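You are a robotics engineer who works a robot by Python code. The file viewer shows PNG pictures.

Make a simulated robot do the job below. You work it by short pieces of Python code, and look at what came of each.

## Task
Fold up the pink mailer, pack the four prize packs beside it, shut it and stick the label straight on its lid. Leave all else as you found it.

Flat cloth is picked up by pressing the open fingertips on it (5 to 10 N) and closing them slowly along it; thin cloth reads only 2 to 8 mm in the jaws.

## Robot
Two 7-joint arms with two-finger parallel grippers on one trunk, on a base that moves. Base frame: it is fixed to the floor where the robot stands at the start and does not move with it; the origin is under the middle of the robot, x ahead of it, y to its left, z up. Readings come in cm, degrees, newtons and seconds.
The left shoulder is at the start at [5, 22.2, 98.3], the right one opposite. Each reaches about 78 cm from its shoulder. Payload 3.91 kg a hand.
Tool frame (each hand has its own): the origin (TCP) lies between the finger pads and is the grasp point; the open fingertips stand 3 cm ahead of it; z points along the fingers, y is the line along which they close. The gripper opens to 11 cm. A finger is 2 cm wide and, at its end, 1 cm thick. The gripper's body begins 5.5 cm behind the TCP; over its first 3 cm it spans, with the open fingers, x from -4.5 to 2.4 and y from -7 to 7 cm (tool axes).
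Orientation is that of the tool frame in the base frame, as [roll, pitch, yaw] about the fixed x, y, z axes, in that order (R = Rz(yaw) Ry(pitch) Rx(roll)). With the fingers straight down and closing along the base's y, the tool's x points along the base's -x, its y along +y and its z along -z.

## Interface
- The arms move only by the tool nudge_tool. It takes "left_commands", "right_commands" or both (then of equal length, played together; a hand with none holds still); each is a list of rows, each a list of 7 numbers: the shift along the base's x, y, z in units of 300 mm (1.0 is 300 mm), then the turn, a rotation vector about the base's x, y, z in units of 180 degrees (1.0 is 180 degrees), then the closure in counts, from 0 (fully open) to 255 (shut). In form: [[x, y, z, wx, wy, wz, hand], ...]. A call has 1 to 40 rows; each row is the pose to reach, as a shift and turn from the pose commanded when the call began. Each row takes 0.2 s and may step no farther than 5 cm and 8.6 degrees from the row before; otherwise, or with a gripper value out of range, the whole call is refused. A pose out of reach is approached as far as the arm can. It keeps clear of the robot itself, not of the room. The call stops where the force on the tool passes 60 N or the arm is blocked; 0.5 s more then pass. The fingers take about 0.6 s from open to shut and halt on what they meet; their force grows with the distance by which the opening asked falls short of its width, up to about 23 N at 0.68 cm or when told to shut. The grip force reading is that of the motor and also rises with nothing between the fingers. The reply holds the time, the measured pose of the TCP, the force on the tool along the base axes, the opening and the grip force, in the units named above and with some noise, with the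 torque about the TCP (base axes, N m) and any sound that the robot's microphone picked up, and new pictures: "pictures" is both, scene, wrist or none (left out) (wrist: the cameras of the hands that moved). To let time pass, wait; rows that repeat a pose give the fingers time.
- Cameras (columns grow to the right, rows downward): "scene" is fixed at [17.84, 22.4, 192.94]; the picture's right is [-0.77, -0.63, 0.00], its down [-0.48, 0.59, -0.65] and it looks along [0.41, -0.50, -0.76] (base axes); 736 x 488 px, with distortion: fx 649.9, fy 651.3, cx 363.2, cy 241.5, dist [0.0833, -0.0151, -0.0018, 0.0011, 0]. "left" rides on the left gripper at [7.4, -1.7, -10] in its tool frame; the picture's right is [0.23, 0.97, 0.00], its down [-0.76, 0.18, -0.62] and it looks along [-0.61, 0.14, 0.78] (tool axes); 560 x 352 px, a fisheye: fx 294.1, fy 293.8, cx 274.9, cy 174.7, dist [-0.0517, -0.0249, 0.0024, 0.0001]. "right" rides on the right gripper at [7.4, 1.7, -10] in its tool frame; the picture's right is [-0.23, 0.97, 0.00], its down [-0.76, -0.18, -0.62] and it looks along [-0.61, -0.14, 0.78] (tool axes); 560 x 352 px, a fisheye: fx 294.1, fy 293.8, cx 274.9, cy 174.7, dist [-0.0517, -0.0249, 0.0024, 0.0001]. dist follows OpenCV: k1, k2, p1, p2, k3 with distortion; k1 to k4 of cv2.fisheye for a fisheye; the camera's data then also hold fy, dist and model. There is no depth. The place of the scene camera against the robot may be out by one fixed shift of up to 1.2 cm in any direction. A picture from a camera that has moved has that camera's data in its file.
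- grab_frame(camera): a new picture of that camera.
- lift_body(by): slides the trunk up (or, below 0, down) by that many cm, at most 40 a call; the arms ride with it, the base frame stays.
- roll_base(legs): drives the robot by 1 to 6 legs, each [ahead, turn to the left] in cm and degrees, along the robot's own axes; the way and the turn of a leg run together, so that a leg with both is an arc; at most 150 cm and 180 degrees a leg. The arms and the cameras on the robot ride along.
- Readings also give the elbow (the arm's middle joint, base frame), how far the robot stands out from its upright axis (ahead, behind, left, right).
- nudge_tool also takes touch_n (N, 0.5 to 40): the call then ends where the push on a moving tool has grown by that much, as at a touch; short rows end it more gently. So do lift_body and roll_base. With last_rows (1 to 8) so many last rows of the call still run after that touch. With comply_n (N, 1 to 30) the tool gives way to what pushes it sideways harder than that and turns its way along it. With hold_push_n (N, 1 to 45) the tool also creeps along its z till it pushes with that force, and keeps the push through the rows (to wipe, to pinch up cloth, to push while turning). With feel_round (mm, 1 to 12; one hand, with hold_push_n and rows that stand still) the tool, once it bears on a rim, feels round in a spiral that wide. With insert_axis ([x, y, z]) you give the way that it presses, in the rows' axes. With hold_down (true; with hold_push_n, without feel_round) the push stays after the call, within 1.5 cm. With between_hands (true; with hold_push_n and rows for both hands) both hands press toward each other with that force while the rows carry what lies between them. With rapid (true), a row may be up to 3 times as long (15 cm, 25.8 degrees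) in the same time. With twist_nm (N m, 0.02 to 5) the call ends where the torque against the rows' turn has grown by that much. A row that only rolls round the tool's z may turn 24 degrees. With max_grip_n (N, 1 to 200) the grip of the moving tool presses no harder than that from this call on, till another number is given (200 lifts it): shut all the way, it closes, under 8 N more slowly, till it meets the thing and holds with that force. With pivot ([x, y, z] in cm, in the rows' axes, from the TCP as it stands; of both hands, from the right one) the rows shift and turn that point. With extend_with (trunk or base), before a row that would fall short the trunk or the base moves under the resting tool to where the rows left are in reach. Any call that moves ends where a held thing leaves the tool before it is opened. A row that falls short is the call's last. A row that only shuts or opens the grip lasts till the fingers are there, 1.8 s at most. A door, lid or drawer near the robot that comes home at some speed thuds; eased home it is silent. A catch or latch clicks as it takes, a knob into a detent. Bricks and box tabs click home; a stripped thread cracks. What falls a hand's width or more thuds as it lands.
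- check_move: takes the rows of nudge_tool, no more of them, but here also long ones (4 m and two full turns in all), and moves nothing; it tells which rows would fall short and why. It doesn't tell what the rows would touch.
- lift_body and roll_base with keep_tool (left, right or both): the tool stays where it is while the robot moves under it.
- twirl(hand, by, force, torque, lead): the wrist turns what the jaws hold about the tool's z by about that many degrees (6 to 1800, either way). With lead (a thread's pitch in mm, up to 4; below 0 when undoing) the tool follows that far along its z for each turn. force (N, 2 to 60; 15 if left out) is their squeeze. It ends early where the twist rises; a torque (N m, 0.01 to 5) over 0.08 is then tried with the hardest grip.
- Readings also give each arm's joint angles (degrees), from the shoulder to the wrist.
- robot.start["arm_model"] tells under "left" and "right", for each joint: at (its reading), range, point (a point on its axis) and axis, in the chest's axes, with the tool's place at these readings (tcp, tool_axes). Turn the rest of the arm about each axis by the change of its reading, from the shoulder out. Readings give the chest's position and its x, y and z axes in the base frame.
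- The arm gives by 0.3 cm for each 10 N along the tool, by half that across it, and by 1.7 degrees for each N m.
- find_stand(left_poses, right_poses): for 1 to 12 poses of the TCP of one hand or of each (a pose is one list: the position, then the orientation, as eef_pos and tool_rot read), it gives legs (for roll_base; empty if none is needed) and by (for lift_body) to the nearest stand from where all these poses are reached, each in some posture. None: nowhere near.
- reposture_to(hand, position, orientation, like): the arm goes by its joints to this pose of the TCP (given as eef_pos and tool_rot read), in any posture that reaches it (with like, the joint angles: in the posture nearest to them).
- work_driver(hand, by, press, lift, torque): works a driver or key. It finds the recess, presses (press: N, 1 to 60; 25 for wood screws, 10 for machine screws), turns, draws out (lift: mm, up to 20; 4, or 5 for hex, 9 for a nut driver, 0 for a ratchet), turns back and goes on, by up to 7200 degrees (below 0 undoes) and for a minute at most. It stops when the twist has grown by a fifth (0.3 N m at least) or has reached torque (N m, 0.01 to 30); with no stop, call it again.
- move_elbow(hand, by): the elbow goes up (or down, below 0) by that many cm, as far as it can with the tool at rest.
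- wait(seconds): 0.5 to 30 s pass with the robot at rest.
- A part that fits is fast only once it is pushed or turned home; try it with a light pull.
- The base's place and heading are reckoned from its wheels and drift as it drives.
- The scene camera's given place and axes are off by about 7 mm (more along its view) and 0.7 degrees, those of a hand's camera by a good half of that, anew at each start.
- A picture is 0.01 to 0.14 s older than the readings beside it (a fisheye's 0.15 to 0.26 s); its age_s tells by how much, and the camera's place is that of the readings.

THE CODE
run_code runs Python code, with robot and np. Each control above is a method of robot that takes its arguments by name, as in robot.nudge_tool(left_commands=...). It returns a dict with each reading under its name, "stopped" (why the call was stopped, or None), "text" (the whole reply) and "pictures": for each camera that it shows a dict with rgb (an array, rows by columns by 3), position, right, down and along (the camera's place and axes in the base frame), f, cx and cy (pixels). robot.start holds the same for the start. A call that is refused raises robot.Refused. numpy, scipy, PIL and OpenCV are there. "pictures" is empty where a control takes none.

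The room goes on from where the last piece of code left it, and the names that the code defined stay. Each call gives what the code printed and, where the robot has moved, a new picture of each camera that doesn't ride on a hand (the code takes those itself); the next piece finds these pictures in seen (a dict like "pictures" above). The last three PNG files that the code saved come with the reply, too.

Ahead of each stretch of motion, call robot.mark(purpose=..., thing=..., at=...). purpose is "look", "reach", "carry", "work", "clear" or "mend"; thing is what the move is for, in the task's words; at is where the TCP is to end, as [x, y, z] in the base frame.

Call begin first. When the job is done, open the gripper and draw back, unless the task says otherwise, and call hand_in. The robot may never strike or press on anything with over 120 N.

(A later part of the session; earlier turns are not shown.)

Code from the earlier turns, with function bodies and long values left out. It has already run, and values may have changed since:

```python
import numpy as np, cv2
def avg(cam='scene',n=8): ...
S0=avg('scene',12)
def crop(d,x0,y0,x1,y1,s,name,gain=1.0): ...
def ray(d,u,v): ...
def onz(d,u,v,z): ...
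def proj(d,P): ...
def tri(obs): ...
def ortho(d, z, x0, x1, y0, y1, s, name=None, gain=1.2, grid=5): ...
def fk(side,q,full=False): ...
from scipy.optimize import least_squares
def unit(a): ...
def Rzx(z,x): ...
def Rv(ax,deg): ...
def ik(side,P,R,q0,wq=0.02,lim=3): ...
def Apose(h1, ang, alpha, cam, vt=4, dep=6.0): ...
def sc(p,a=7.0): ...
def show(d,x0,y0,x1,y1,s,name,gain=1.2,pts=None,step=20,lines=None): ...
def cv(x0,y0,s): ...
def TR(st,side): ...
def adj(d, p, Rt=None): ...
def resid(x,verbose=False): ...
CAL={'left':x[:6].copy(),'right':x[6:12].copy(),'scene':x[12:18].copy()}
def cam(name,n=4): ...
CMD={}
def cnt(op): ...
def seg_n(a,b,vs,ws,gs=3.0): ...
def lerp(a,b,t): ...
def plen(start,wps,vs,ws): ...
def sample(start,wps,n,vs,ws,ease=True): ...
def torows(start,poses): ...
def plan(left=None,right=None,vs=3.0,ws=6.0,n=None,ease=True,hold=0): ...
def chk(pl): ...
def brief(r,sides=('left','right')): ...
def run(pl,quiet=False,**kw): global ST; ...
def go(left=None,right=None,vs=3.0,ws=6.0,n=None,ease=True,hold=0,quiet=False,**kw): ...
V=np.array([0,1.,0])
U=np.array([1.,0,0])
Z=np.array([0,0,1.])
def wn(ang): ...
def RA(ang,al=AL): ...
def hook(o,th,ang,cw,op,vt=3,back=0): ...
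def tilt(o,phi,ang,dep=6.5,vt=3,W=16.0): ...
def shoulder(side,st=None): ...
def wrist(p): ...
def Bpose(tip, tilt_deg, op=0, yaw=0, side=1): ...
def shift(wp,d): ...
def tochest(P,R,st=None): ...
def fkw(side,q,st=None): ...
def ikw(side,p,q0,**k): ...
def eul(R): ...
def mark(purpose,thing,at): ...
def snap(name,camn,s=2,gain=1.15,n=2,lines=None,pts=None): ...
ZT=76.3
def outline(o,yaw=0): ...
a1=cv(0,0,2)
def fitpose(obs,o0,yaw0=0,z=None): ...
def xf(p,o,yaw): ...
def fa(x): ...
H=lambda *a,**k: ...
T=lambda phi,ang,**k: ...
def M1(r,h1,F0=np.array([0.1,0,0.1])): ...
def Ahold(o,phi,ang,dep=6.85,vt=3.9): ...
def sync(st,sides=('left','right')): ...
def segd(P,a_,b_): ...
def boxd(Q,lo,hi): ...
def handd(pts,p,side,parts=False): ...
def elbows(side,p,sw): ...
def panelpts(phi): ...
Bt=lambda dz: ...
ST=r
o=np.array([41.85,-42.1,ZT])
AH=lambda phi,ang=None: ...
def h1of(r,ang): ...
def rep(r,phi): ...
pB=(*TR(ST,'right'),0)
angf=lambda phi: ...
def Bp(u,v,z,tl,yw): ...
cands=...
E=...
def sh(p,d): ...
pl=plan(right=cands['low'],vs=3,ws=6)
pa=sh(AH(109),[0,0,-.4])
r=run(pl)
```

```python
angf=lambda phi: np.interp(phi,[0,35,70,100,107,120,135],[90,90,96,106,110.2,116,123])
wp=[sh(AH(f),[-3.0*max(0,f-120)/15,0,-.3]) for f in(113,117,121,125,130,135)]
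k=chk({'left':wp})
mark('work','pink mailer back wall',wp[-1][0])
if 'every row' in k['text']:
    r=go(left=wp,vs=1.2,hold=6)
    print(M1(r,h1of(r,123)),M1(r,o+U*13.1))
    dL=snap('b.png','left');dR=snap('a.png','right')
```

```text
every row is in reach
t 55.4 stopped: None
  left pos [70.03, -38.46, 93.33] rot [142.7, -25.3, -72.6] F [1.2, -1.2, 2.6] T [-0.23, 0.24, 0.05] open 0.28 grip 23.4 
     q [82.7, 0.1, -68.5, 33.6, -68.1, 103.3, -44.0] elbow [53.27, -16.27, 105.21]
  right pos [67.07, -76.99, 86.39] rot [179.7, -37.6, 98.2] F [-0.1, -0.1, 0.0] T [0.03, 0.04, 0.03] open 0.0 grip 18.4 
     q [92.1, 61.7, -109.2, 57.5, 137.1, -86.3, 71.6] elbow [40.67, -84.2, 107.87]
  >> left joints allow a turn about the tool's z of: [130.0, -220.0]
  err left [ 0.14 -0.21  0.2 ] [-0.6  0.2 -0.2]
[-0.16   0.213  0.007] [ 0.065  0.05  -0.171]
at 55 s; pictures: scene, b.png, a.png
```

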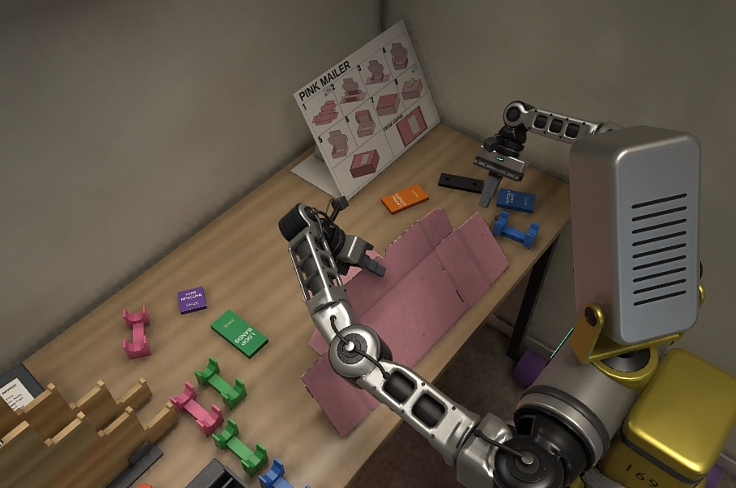

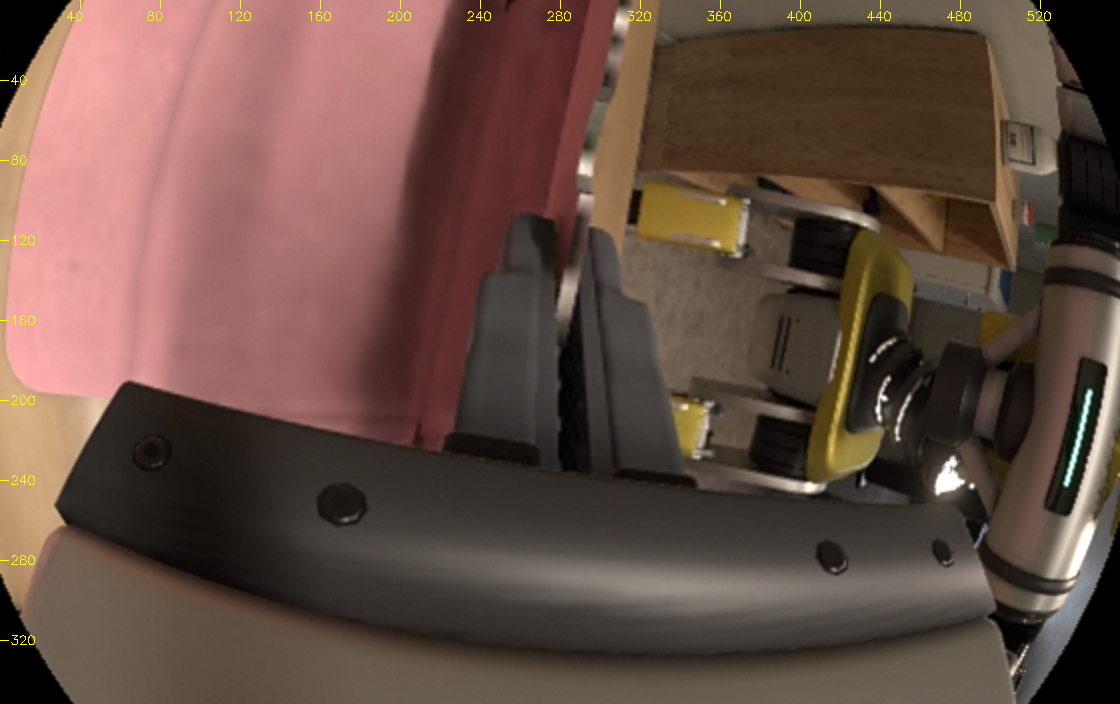

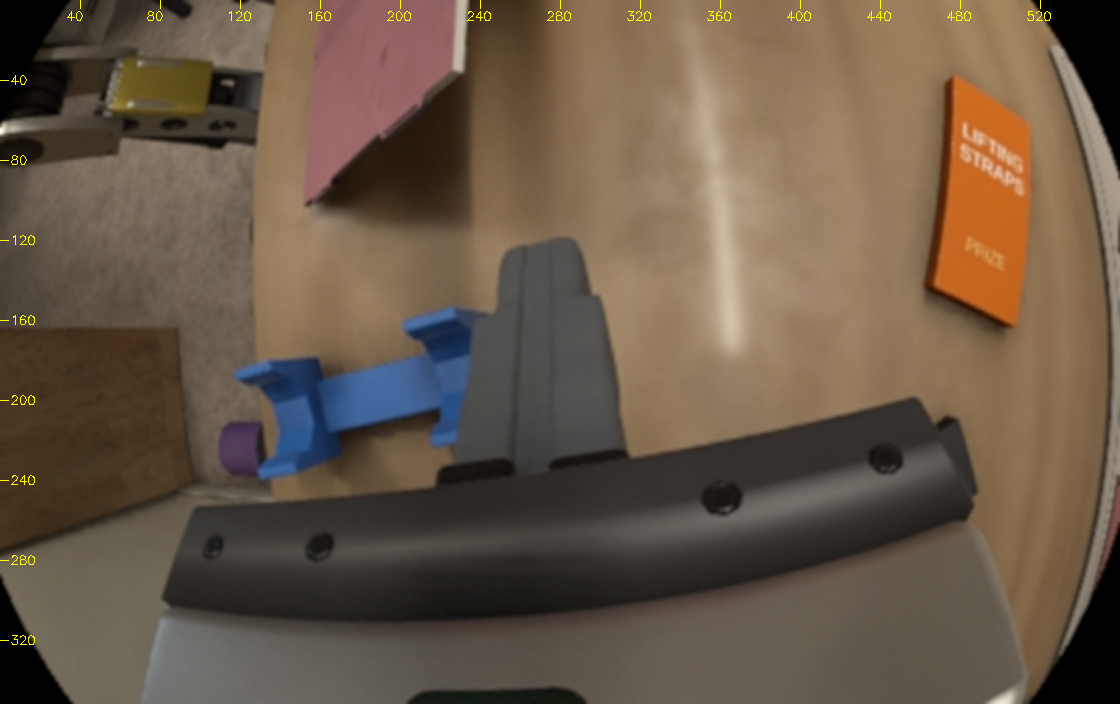

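```python
o1=np.array([38.85,-42.1,ZT]);oF=np.array([53.0,-39.6,ZT])
def back(f,ang,lift=0):
    t=np.clip((120-f)/100,0,1);return sh(Ahold(o1+(oF-o1)*t,f,ang,vt=3.85),[0,0,lift])
wp=[back(125,117),back(115,111,.1),back(105,106,.2),back(95,101,.4),back(85,97,.3),back(75,94,.1),back(65,92),back(55,90),back(45,90)]
k=chk({'left':wp+[back(30,90),back(15,90),back(0,90)]})
mark('work','pink mailer back wall',back(0,90)[0])
if 'every row' in k['text']:
    r=go(left=wp,vs=2.0,hold=1)
    dL=snap('b.png','left');dR=snap('a.png','right')
```

```text
every row is in reach
t 58.0 stopped: None
  left pos [54.12, -36.69, 94.51] rot [-179.9, -30.5, -90.0] F [-0.5, -1.7, 1.6] T [-0.15, -0.1, -0.03] open 0.27 grip 22.7 
     q [76.6, 32.9, -69.4, 119.4, -89.7, 76.6, -7.3] elbow [48.61, 0.2, 102.84]
  right pos [67.08, -76.99, 86.38] rot [179.8, -37.6, 98.2] F [-0.2, 0.6, 0.2] T [0.0, 0.01, 0.02] open 0.0 grip 18.3 
     q [92.1, 61.7, -109.2, 57.5, 137.1, -86.3, 71.6] elbow [40.67, -84.2, 107.87]
  >> left joints allow a turn about the tool's z of: [160.0, -180.0]
  err left [ 0.   -0.31  0.05] [-0.5 -0.1  0.1]
at 58 s; pictures: scene, b.png, a.png
```

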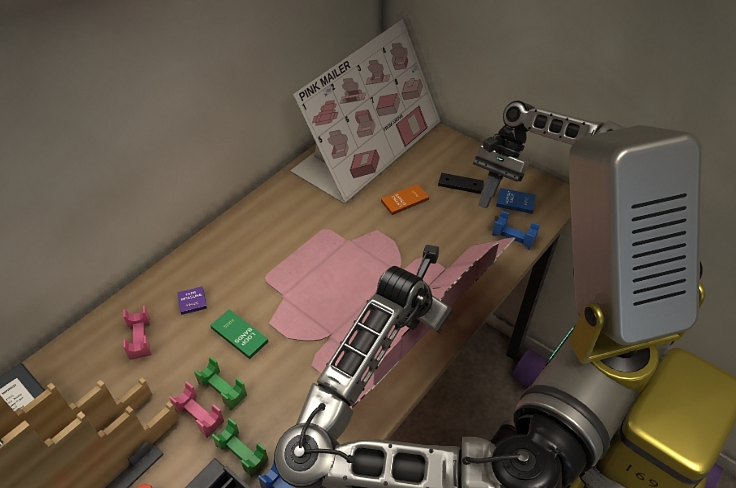

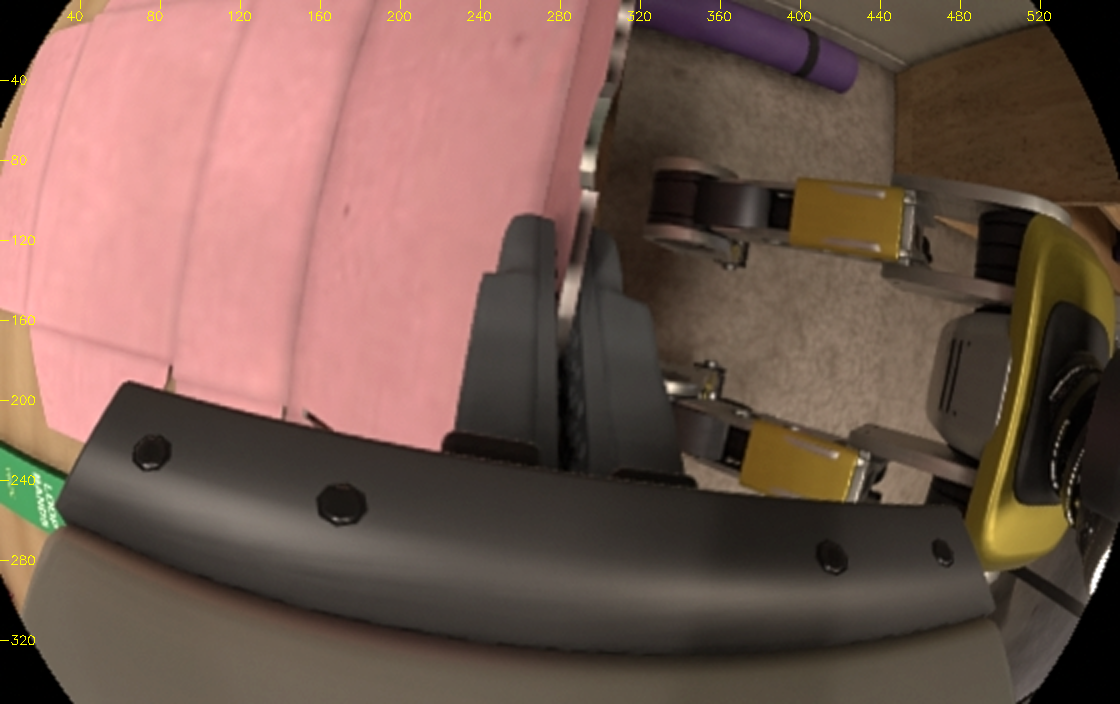

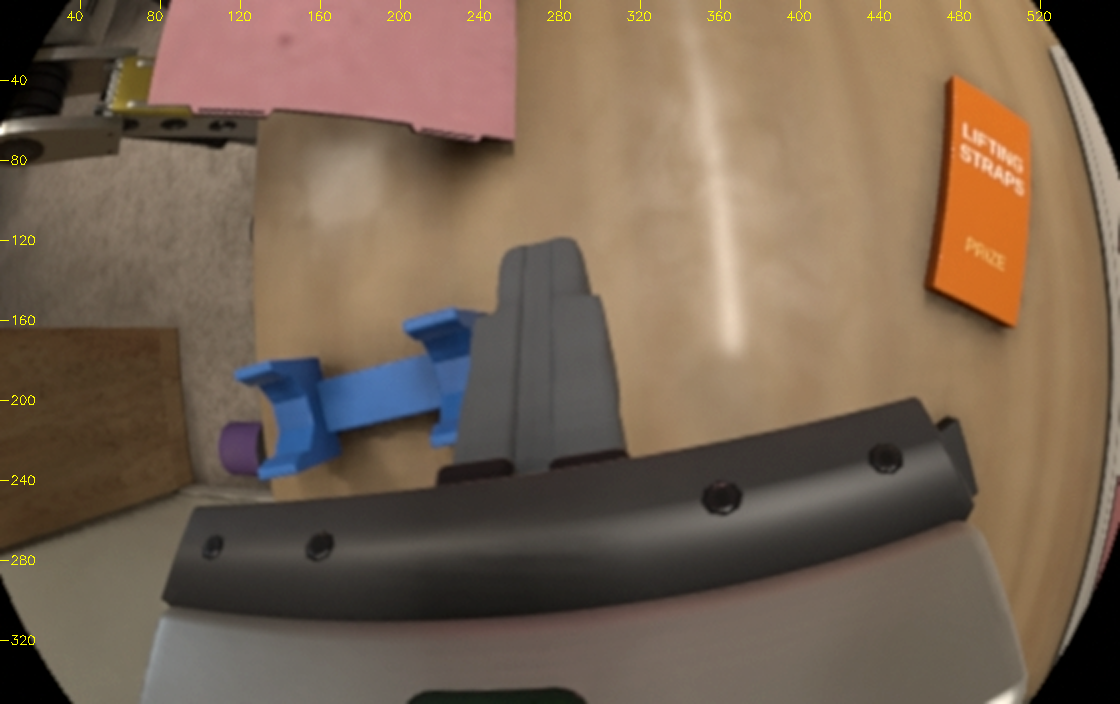

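```python
# hinged model. base frame (u,v,z); all angles are valley folds in degrees
def Tm(R=np.eye(3),t=np.zeros(3)): M=np.eye(4);M[:3,:3]=R;M[:3,3]=t;return M
def hinge(p,ax,deg): R=Rv(ax,deg);p=np.array(p,float);return Tm(R,p-R@p)
DEF=dict(x=53,y=-39.6,z=ZT,yaw=0,pitch=0,roll=0,h1=0,h2=0,h3=0,h4=0,eFL=0,eFR=0,eBL=0,eBR=0,sL=0,sR=0,aL=0,aR=0,bL=0,bR=0,dL=0,dR=0)
def frames(**k):
    g={**DEF,**k};F={}
    F['base']=Tm(Rv(Z,g['yaw'])@Rv(V,g['pitch'])@Rv(U,g['roll']),[g['x'],g['y'],g['z']])
    F['front']=F['base']@hinge([.1,0,0],V,g['h1']);F['back']=F['base']@hinge([16.1,0,0],V,-g['h2'])
    F['lid']=F['back']@hinge([23.9,0,0],V,-g['h3']);F['tuck']=F['lid']@hinge([39.3,0,0],V,-g['h4'])
    for n,s in(('L',1),('R',-1)):
        F['eF'+n]=F['front']@hinge([0,s*12.1,0],U,s*g['eF'+n]);F['eB'+n]=F['back']@hinge([0,s*12.1,0],U,s*g['eB'+n])
        F['out'+n]=F['base']@hinge([0,s*12.3,0],U,s*g['s'+n]);F['sp'+n]=F['out'+n]@hinge([0,s*20.15,0],U,s*g['a'+n]);F['in'+n]=F['sp'+n]@hinge([0,s*20.7,0],U,s*g['b'+n])
        F['d'+n]=F['lid']@hinge([0,s*11.4,0],U,s*g['d'+n])
    return F
POLY={'base':[(.1,-12.2),(.1,12.2),(16.1,12.2),(16.1,-12.2)],'front':[(.1,-12.1),(-7.6,-12.1),(-7.6,12.1),(.1,12.1)],'back':[(16.1,-12.1),(23.9,-12.1),(23.9,12.1),(16.1,12.1)],
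'lid':[(23.9,-11.4),(39.3,-11.4),(39.3,11.4),(23.9,11.4)],'tuck':[(39.3,-11),(45,-10.7),(46.3,-9.3),(46.3,9.3),(45,10.7),(39.3,11)]}
for n,s in(('L',1),('R',-1)):
    POLY['eF'+n]=[(-.4,s*12.1),(-.4,s*19.45),(-5.85,s*19.45),(-7.1,s*17),(-7.3,s*12.1)]
    POLY['eB'+n]=[(16.5,s*12.1),(16.5,s*19.45),(22,s*19.45),(23.2,s*17),(23.4,s*12.1)]
    POLY['out'+n]=[(.05,s*12.3),(.05,s*20.15),(16.1,s*20.15),(16.1,s*12.3)]
    POLY['in'+n]=[(.7,s*20.7),(.7,s*28.35),(15.4,s*28.35),(15.4,s*20.7)]
    POLY['d'+n]=[(23.9,s*11.4),(25.4,s*14.4),(30.4,s*18.1),(36.3,s*18),(38.4,s*11.4)]
def mpt(F,pn,uv): return (F[pn]@np.array([uv[0],uv[1],uv[2] if len(uv)>2 else 0,1]))[:3]
def mlines(**k):
    F=frames(**k);return [[mpt(F,pn,p) for p in pl+[pl[0]]] for pn,pl in POLY.items()]
def mfit(obs,free,**k):
    g={**DEF,**k}
    def f(x):
        F=frames(**{**g,**dict(zip(free,x))});return np.concatenate([proj(d,mpt(F,pn,uv))[0]-np.array(px) for d,pn,uv,px in obs])
    s=least_squares(f,[g[n] for n in free]);g.update(dict(zip(free,s.x)));print({n:round(float(g[n]),1) for n in free},'res',s.fun.round(1).tolist());return g
def dens(lines,d): return [proj(d,np.concatenate([np.linspace(l[i],l[i+1],6) for i in range(len(l)-1)])) for l in lines]
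# refit the scene camera for the touched table height
CAL['scene'][:3]+=np.c_[S0['right'],S0['down'],S0['along']].T@np.array([0,0,.2])
dS=cam('scene',6)
h=h1of(ST,90)
g=dict(x=h[0]-.07,y=h[1]-3.85,z=h[2]+.07,pitch=45,h1=45,h2=45)
show(dS,240,200,540,420,5,'s.png',lines=dens(mlines(**g),dS))
show(dS,240,200,540,420,5,'s2.png')
print(g)
```

```text
{'x': np.float64(54.18), 'y': np.float64(-40.54), 'z': np.float64(87.73), 'pitch': 45, 'h1': 45, 'h2': 45}
at 58 s; pictures: s.png, s2.png
```

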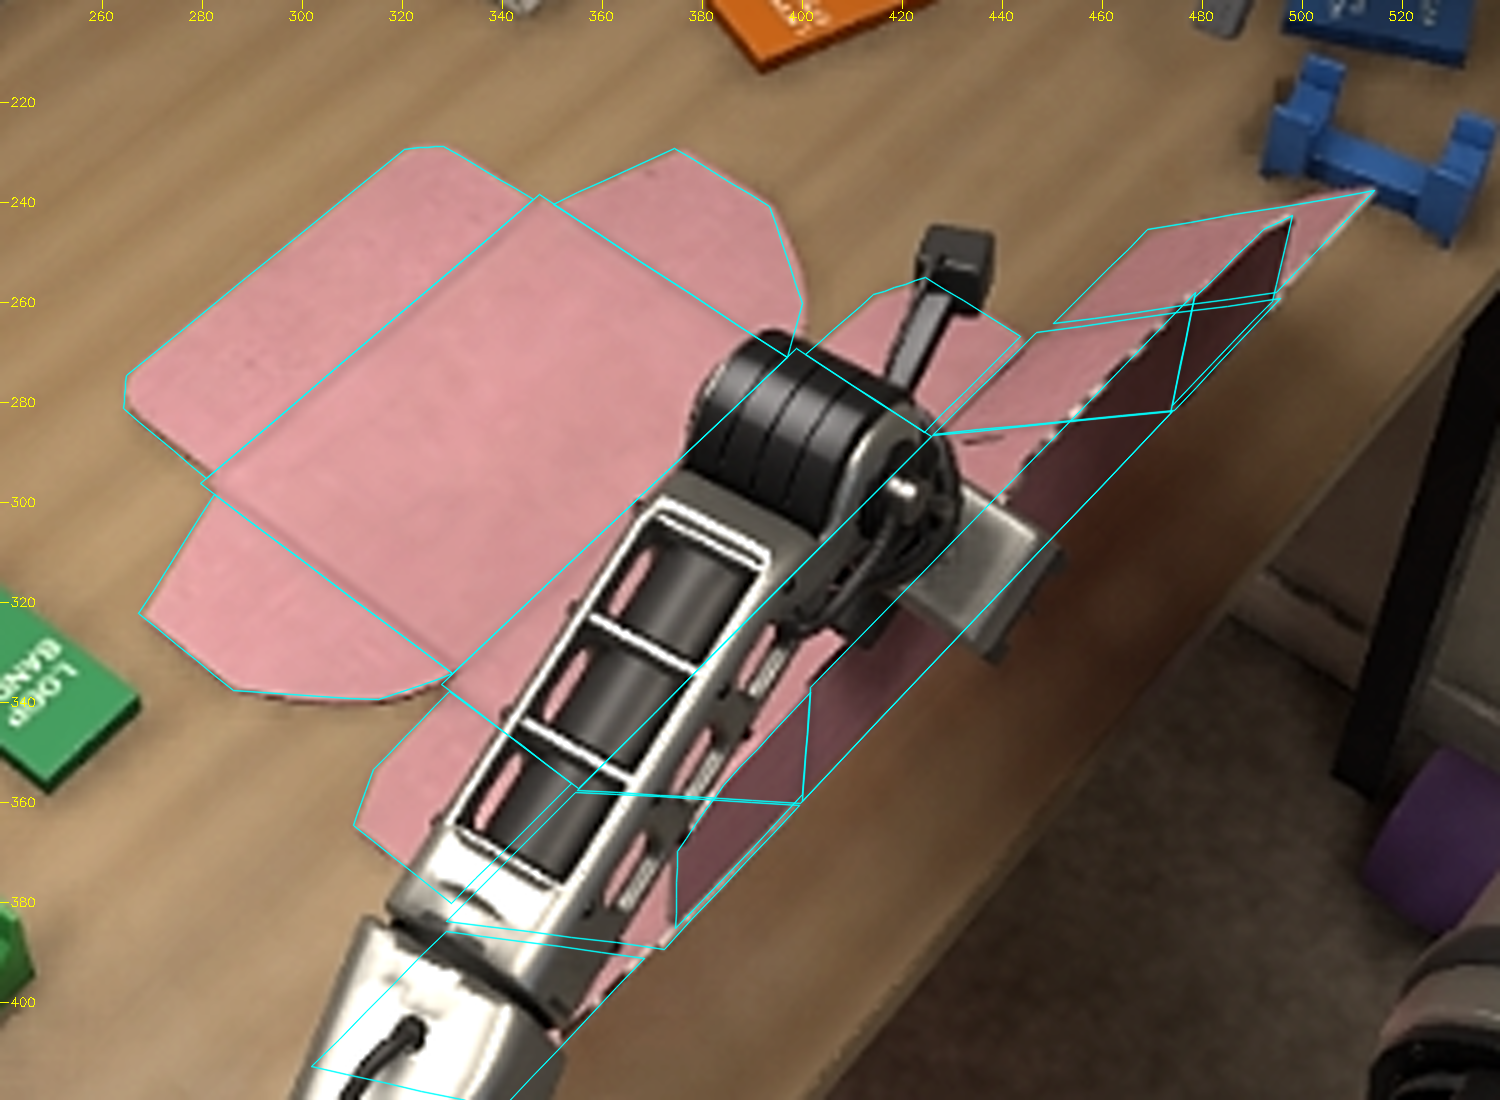

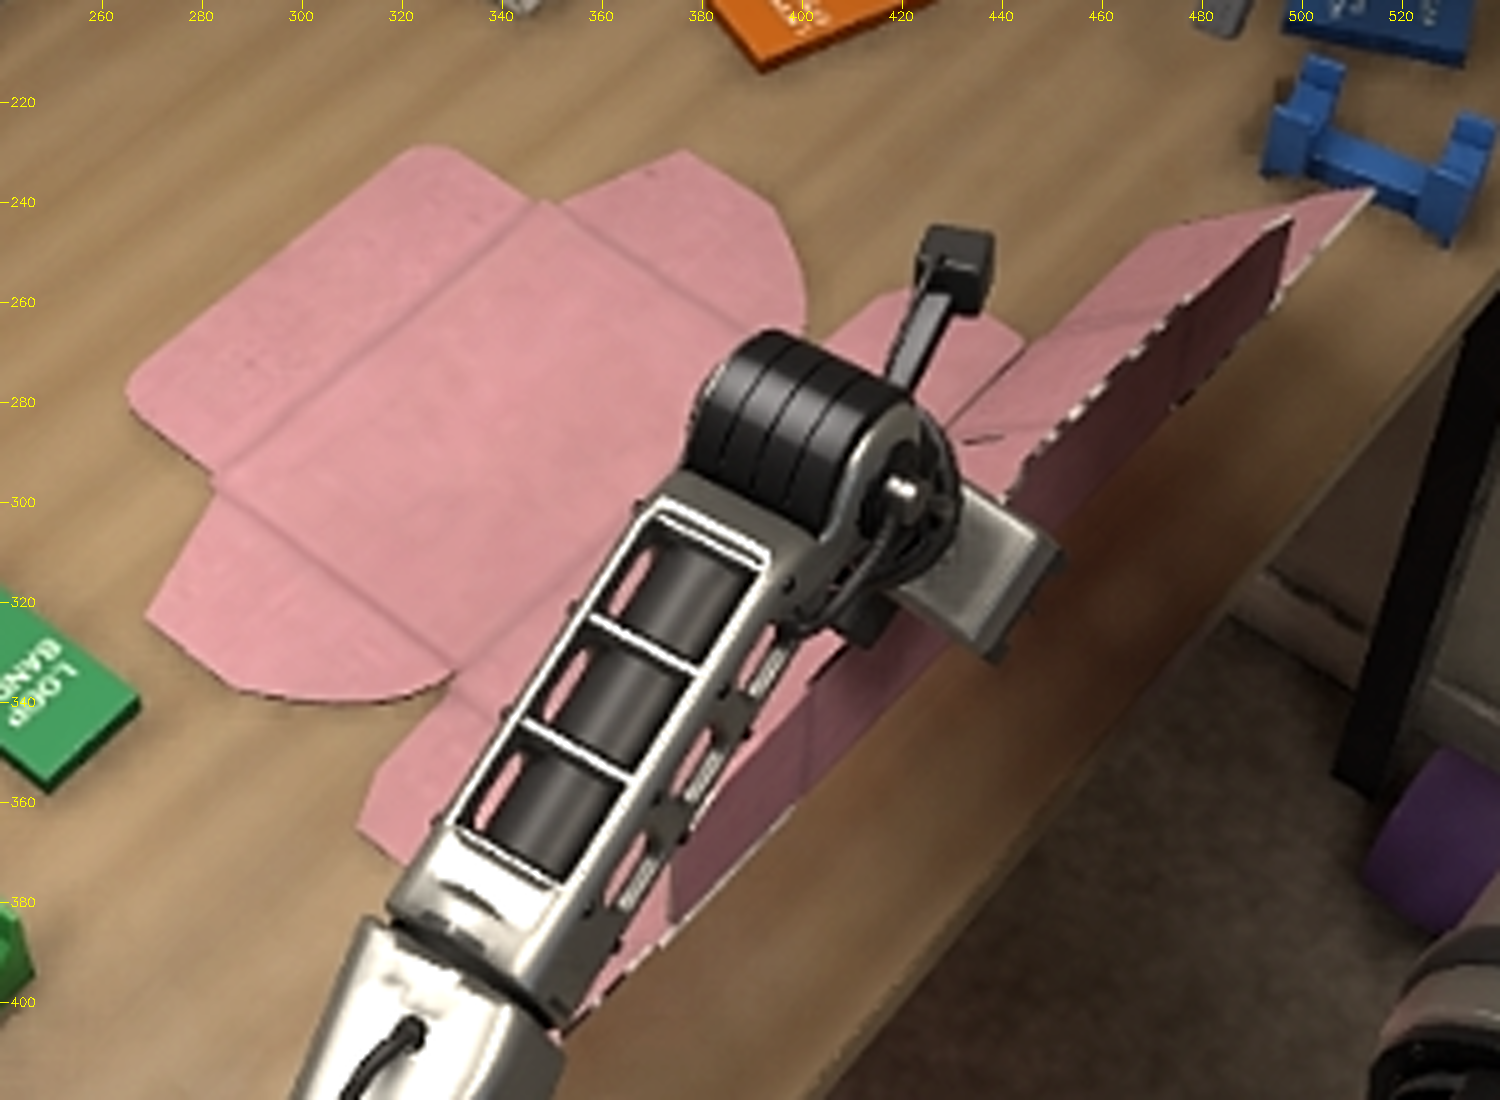

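```python
o2=np.array([39.3,-40.3,ZT])   # h2 at x 55.4
oc=np.array([54.15+11.31-16.1,-40.45,ZT])
A2=lambda oo,f,ang,dz=0: sh(Ahold(oo,f,ang,vt=3.85),[0,0,dz])
wp=[A2(oc*.55+o2*.45,47,93),A2(oc*.1+o2*.9,52,99),A2(o2,60,106),A2(o2,68,112),A2(o2,76,117,-.1),A2(o2,80,118,-.35)]
wp2=[A2(o2,f,a_,-.35) for f,a_ in((85,118),(90,118),(97,118),(105,118),(112,118),(120,118),(128,119))]
k=chk({'left':wp+wp2})
mark('work','pink mailer back wall',wp2[-1][0])
if 'every row' in k['text']:
    r=go(left=wp,vs=1.8,hold=1)
    dS=cam('scene',3);h=h1of(ST,118)
    g=dict(x=h[0]-.02,y=h[1]-3.85,z=h[2]+.1,pitch=80,h1=38,h2=80)
    show(dS,240,180,540,420,4,'s.png',lines=dens(mlines(**g),dS))
    dL=snap('b.png','left',lines=mlines(**g)[2:5])
```

```text
every row is in reach
t 60.2 stopped: None
  left pos [55.78, -36.57, 97.99] rot [148.2, -26.3, -74.9] F [0.5, 0.0, 2.6] T [-0.1, 0.02, -0.02] open 0.27 grip 23.4 
     q [78.8, 25.9, -66.0, 96.0, -62.9, 89.4, -11.0] elbow [50.5, -3.0, 103.12]
  right pos [67.07, -76.99, 86.4] rot [179.9, -37.7, 98.1] F [0.5, -0.1, -0.3] T [-0.01, -0.03, 0.0] open 0.0 grip 17.9 
     q [92.8, 61.9, -109.1, 57.8, 136.9, -86.8, 72.1] elbow [40.66, -84.36, 107.29]
  >> left joints allow a turn about the tool's z of: [160.0, -230.0]
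  err left [ 0.06 -0.12  0.17] [-0.2  0.2 -0.2]
at 60 s; pictures: scene, s.png, b.png
```

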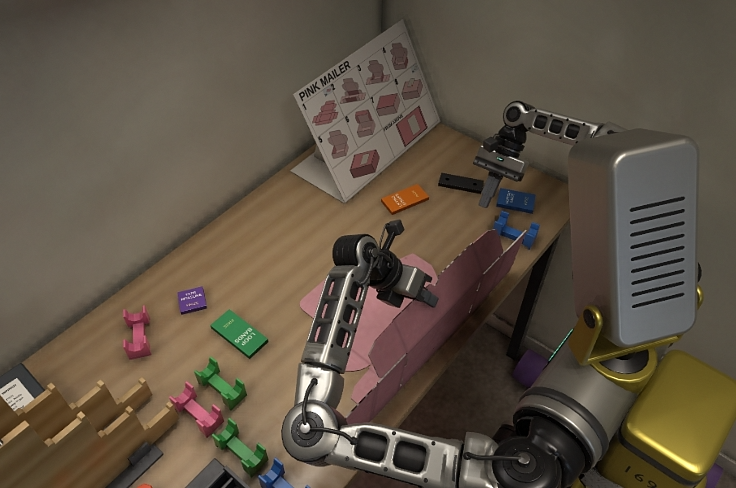

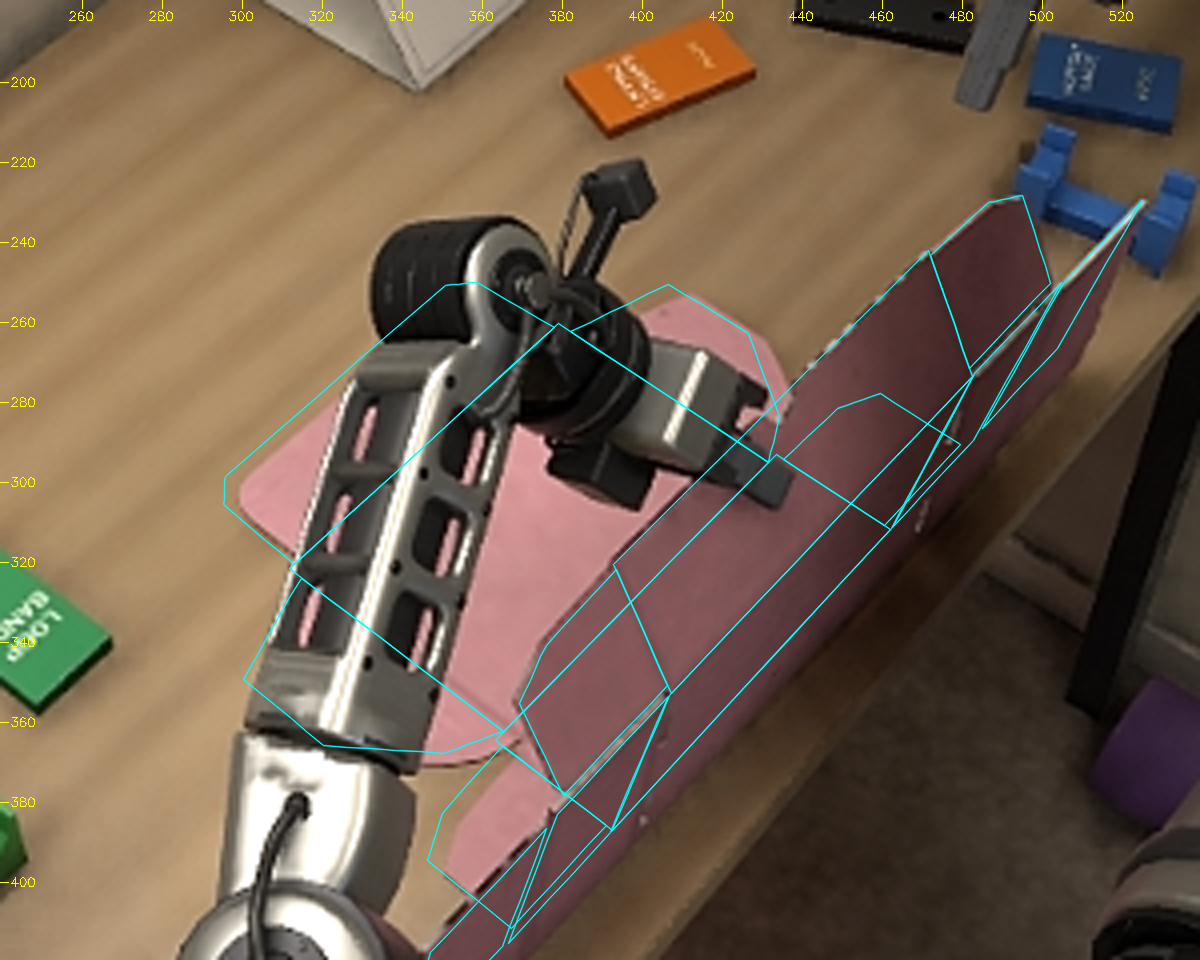

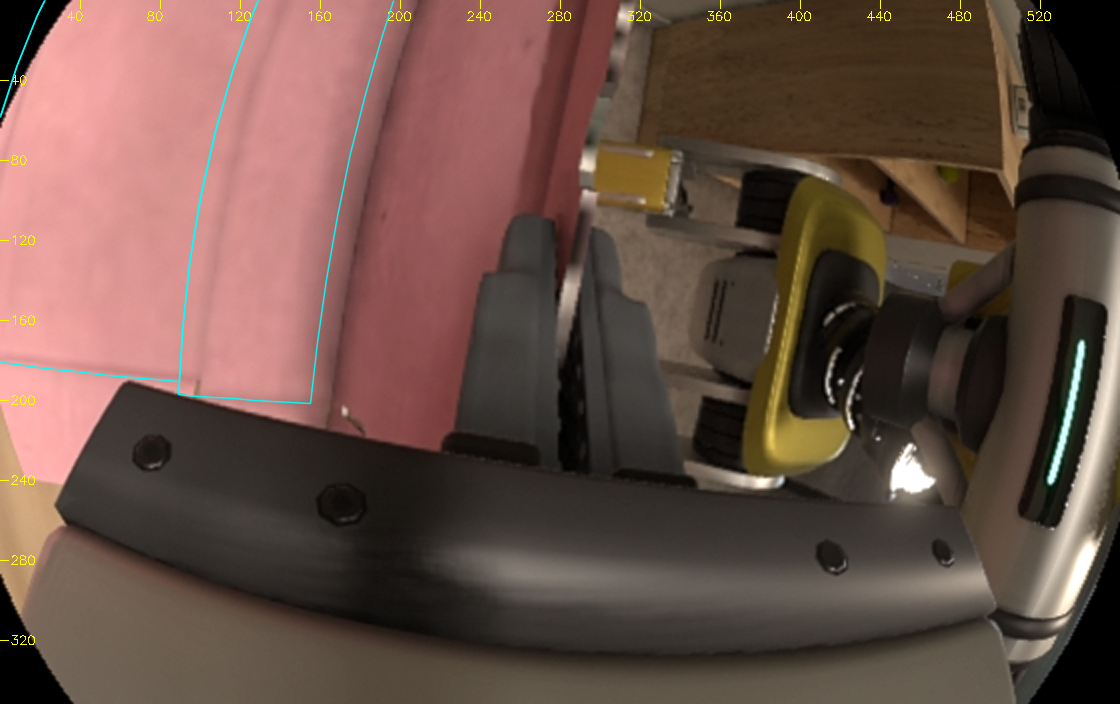

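```python
o2=np.array([38.3,-40.4,ZT]);h2p=o2+U*16.1
def push(f,psi,ang,op,dz=0):
    C=h2p+16*wn(f)[0]+3.75*wn(f+psi)[0]-wn(f+psi)[1]*.27;w,n=wn(ang)
    return (C+3.1*w+n*max(op,.28)/2+V*3.85+Z*dz,RA(ang),op)
wp=[A2(o2,f,a_,-.3) for f,a_ in((90,118),(97,118),(105,118),(112,118),(120,118),(128,119),(132,119))]
rel=[push(134,-8,116,1.6),push(137,2,111,3.5),push(142,10,104,5),push(149,12,97,5),push(156,12,92,5)]
deep=[push(162,12,90,5),push(167,11,89,5),push(171,10,88,5)]
k=chk({'left':wp+rel+deep})
if 'every row' in k['text']:
    mark('work','pink mailer back wall',deep[-1][0])
    r=go(left=wp+rel,vs=1.8,ws=5,hold=1)
    dS=cam('scene',3)
    hh=h2p+16*wn(156)[0];g=dict(x=hh[0]+.1,y=o2[1],z=hh[2],pitch=156,h1=12,h2=156)
    show(dS,240,180,540,420,4,'s.png',lines=dens(mlines(**g),dS))
    dL=snap('b.png','left',lines=mlines(**g)[:2]);dR=snap('a.png','right')
```

```text
every row is in reach
t 63.5 stopped: None
  left pos [75.34, -36.71, 87.2] rot [177.8, -30.2, -89.1] F [3.0, 1.3, 4.7] T [-0.02, 0.1, 0.01] open 4.98 grip 0.1 
     q [78.1, 11.2, -73.5, 53.9, -82.9, 76.9, -52.6] elbow [52.74, -10.51, 101.9]
  right pos [67.06, -76.99, 86.37] rot [179.9, -37.7, 98.2] F [-0.7, -0.4, -0.3] T [-0.03, -0.03, 0.02] open 0.0 grip 18.1 
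     q [92.8, 61.9, -109.1, 57.8, 136.9, -86.8, 72.1] elbow [40.66, -84.36, 107.29]
  >> left joints allow a turn about the tool's z of: [120.0, -220.0]
  err left [ 0.1  -0.16  0.34] [-0.2 -0.1 -0.2]
at 64 s; pictures: scene, s.png, b.png, a.png
```

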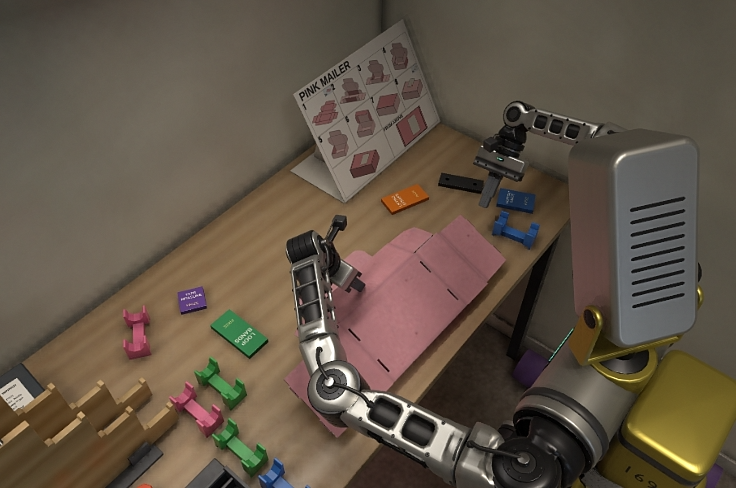

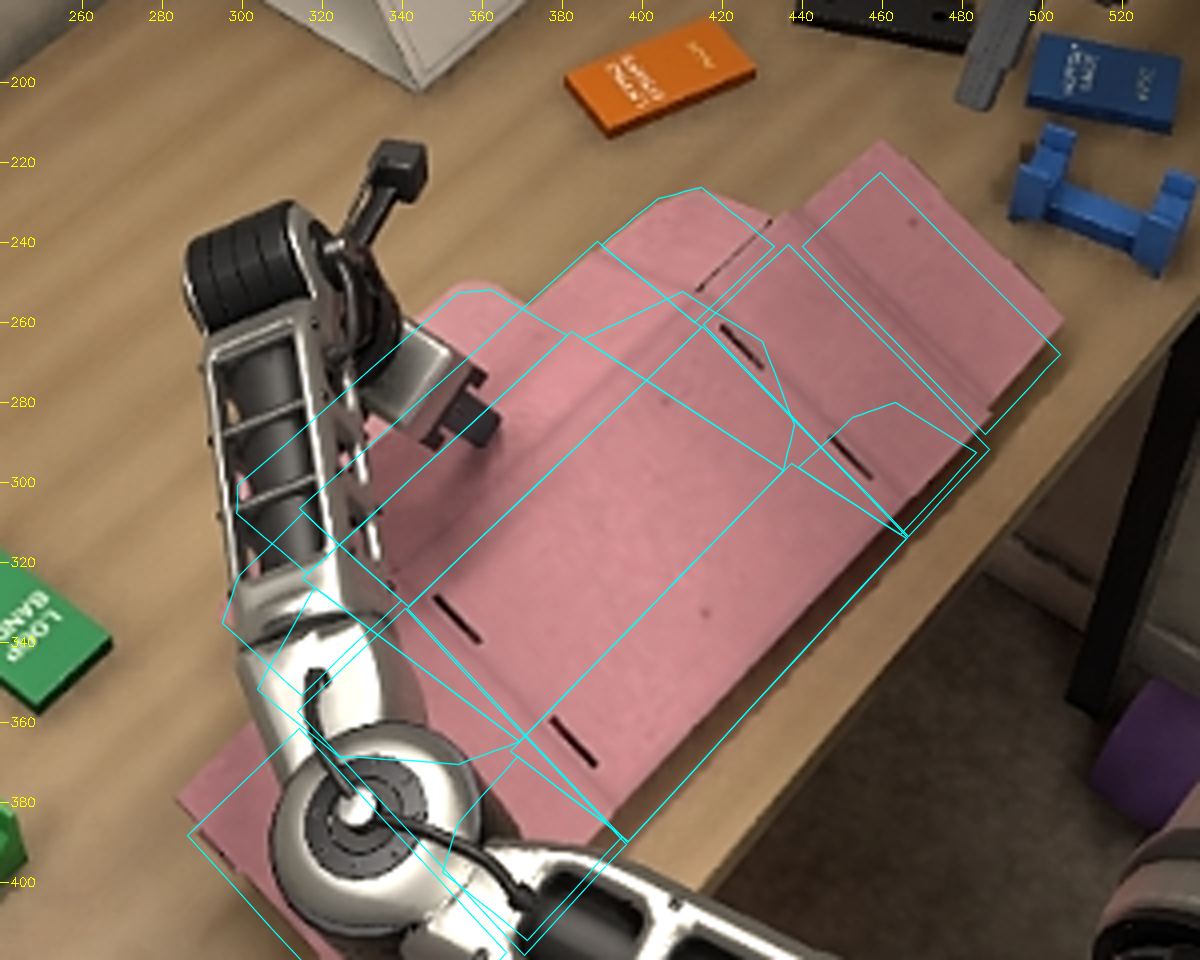

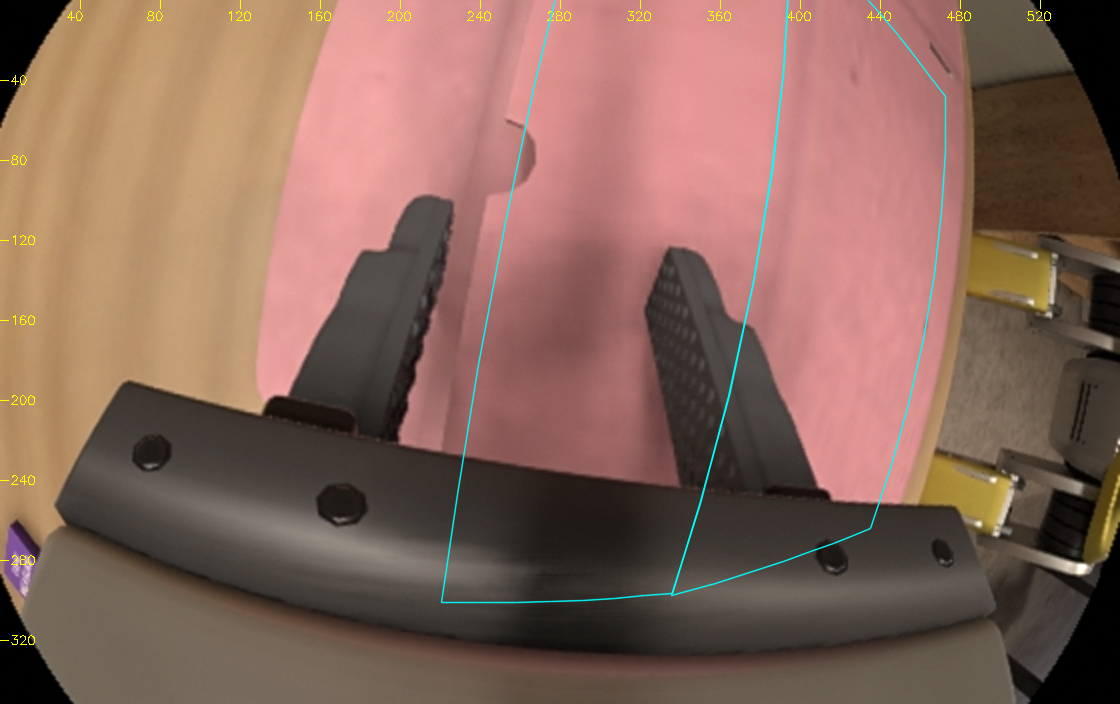

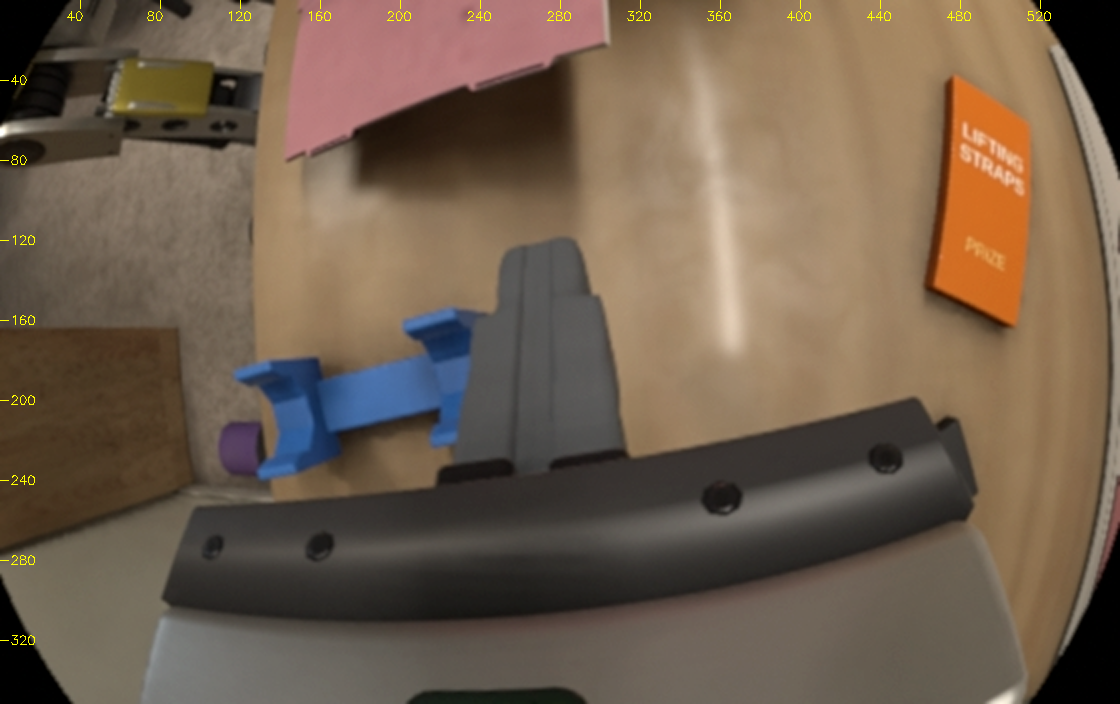

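```python
s4=cv(240,180,4)
obs=[(dS,'base',(3.87,-11.71,-.28),s4(742,347)),(dS,'base',(12.22,-11.72,-.28),s4(851,458)),(dS,'base',(3.87,11.67,-.28),s4(458,619)),(dS,'base',(12.27,11.67,-.28),s4(574,742)),
(dS,'inR',(.7,-28.35,-.28),s4(881,140)),(dS,'inR',(15.4,-28.35,-.28),s4(1063,320)),(dS,'inL',(.7,28.35,-.28),s4(176,797)),
(dR,'inR',(15.4,-28.35,-.28),a1(286,158)),(dR,'inR',(.7,-28.35,0),a1(610,44)),
(dL,'front',(-7.6,-1.03,-.28),a1(505,121)),(dL,'front',(-7.6,1.07,-.28),a1(487,196)),(dS,'eFR',(-5.85,-19.45,-.28),s4(702,188))]
g=mfit(obs,['x','y','z','yaw','pitch','roll','h1'],**g)
F=frames(**g);h2w=mpt(F,'base',(16.1,0));print('h2 at',h2w.round(2),'back wall slope',np.degrees(np.arcsin((h2w[2]-ZT)/7.8)))
P,R=TR(ST,'left');print('tip in front wall frame',(np.linalg.inv(F['front'])@np.r_[P+R@[-1,2.49,3],1]).round(2),(np.linalg.inv(F['front'])@np.r_[P+R@[-1,-2.49,3],1]).round(2))
```

```text
{'x': 69.7, 'y': -40.5, 'z': 84.9, 'yaw': -0.6, 'pitch': 156.9, 'roll': -0.6, 'h1': 41.4} res [0.2, 0.6, 0.1, 0.7, -0.0, 0.4, 0.1, 0.8, -0.1, 0.8, -0.0, 1.5, -0.4, 0.1, -0.3, -1.1, 1.3, -0.8, 0.2, -0.6, 1.1, -1.6, -1.5, 1.3]
h2 at [ 54.92 -40.41  78.56] back wall slope 16.815962809507067
tip in front wall frame [-3.05  3.21 -0.33  1.  ] [-7.83  3.22 -1.73  1.  ]
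at 64 s; pictures: none, as the robot has not moved
```

```python
r=robot.wait(seconds=8);brief(r,['left'])
o2=np.array([38.6,-40.45,ZT]);h2p=o2+U*16.1
def push(f,psi,ang,op,dc=3.4):
    C=h2p+16*wn(f)[0]+dc*wn(f+psi)[0]-wn(f+psi)[1]*.27;w,n=wn(ang)
    return (C+3.1*w+n*max(op,.28)/2+V*3.85,RA(ang),op)
mark('reach','pink mailer front wall',push(112,12,118,1.5)[0])
r=go(left=[push(143,22,97,5),push(136,20,104,5),push(128,18,111,4.5),push(120,16,116,4)],vs=1.8,ws=5,hold=1)
dS=cam('scene',3);dL=cam('left');dR=cam('right')
hh=h2p+16*wn(120)[0];g=dict(x=hh[0]+.05,y=o2[1],z=hh[2]+.08,pitch=120,h1=16,h2=120,yaw=0,roll=0)
show(dS,240,180,540,420,4,'s.png',lines=dens(mlines(**g),dS))
show(dL,0,0,560,352,2,'b.png',lines=dens(mlines(**g)[:2],dL),step=40)
show(dR,0,0,560,352,2,'a.png',lines=dens(mlines(**g),dR),step=40)
```

```text
t 71.5 stopped: None
  left pos [75.34, -36.72, 87.15] rot [177.8, -30.1, -89.1] F [2.5, 0.3, 3.9] T [-0.04, 0.1, 0.03] open 4.98 grip 0.0 
     q [78.1, 11.2, -73.5, 54.0, -82.9, 76.8, -52.6] elbow [52.74, -10.51, 101.9]
t 74.3 stopped: None
  left pos [67.96, -36.99, 94.71] rot [150.5, -26.5, -75.7] F [-0.2, -0.8, 0.4] T [0.02, 0.0, -0.04] open 4.05 grip 0.1 
     q [82.1, 12.0, -69.3, 58.1, -68.0, 96.5, -34.7] elbow [52.61, -9.77, 104.14]
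  right pos [67.08, -76.99, 86.38] rot [180.0, -37.7, 98.2] F [-0.3, 0.0, 0.2] T [0.01, 0.0, 0.04] open 0.0 grip 18.0 
     q [92.8, 61.9, -109.1, 57.8, 136.9, -86.8, 72.1] elbow [40.66, -84.36, 107.29]
  >> left joints allow a turn about the tool's z of: [140.0, -240.0]
  err left [-0.15 -0.39  0.09] [0.2 0.1 0. ]
at 74 s; pictures: scene, s.png, b.png, a.png
```

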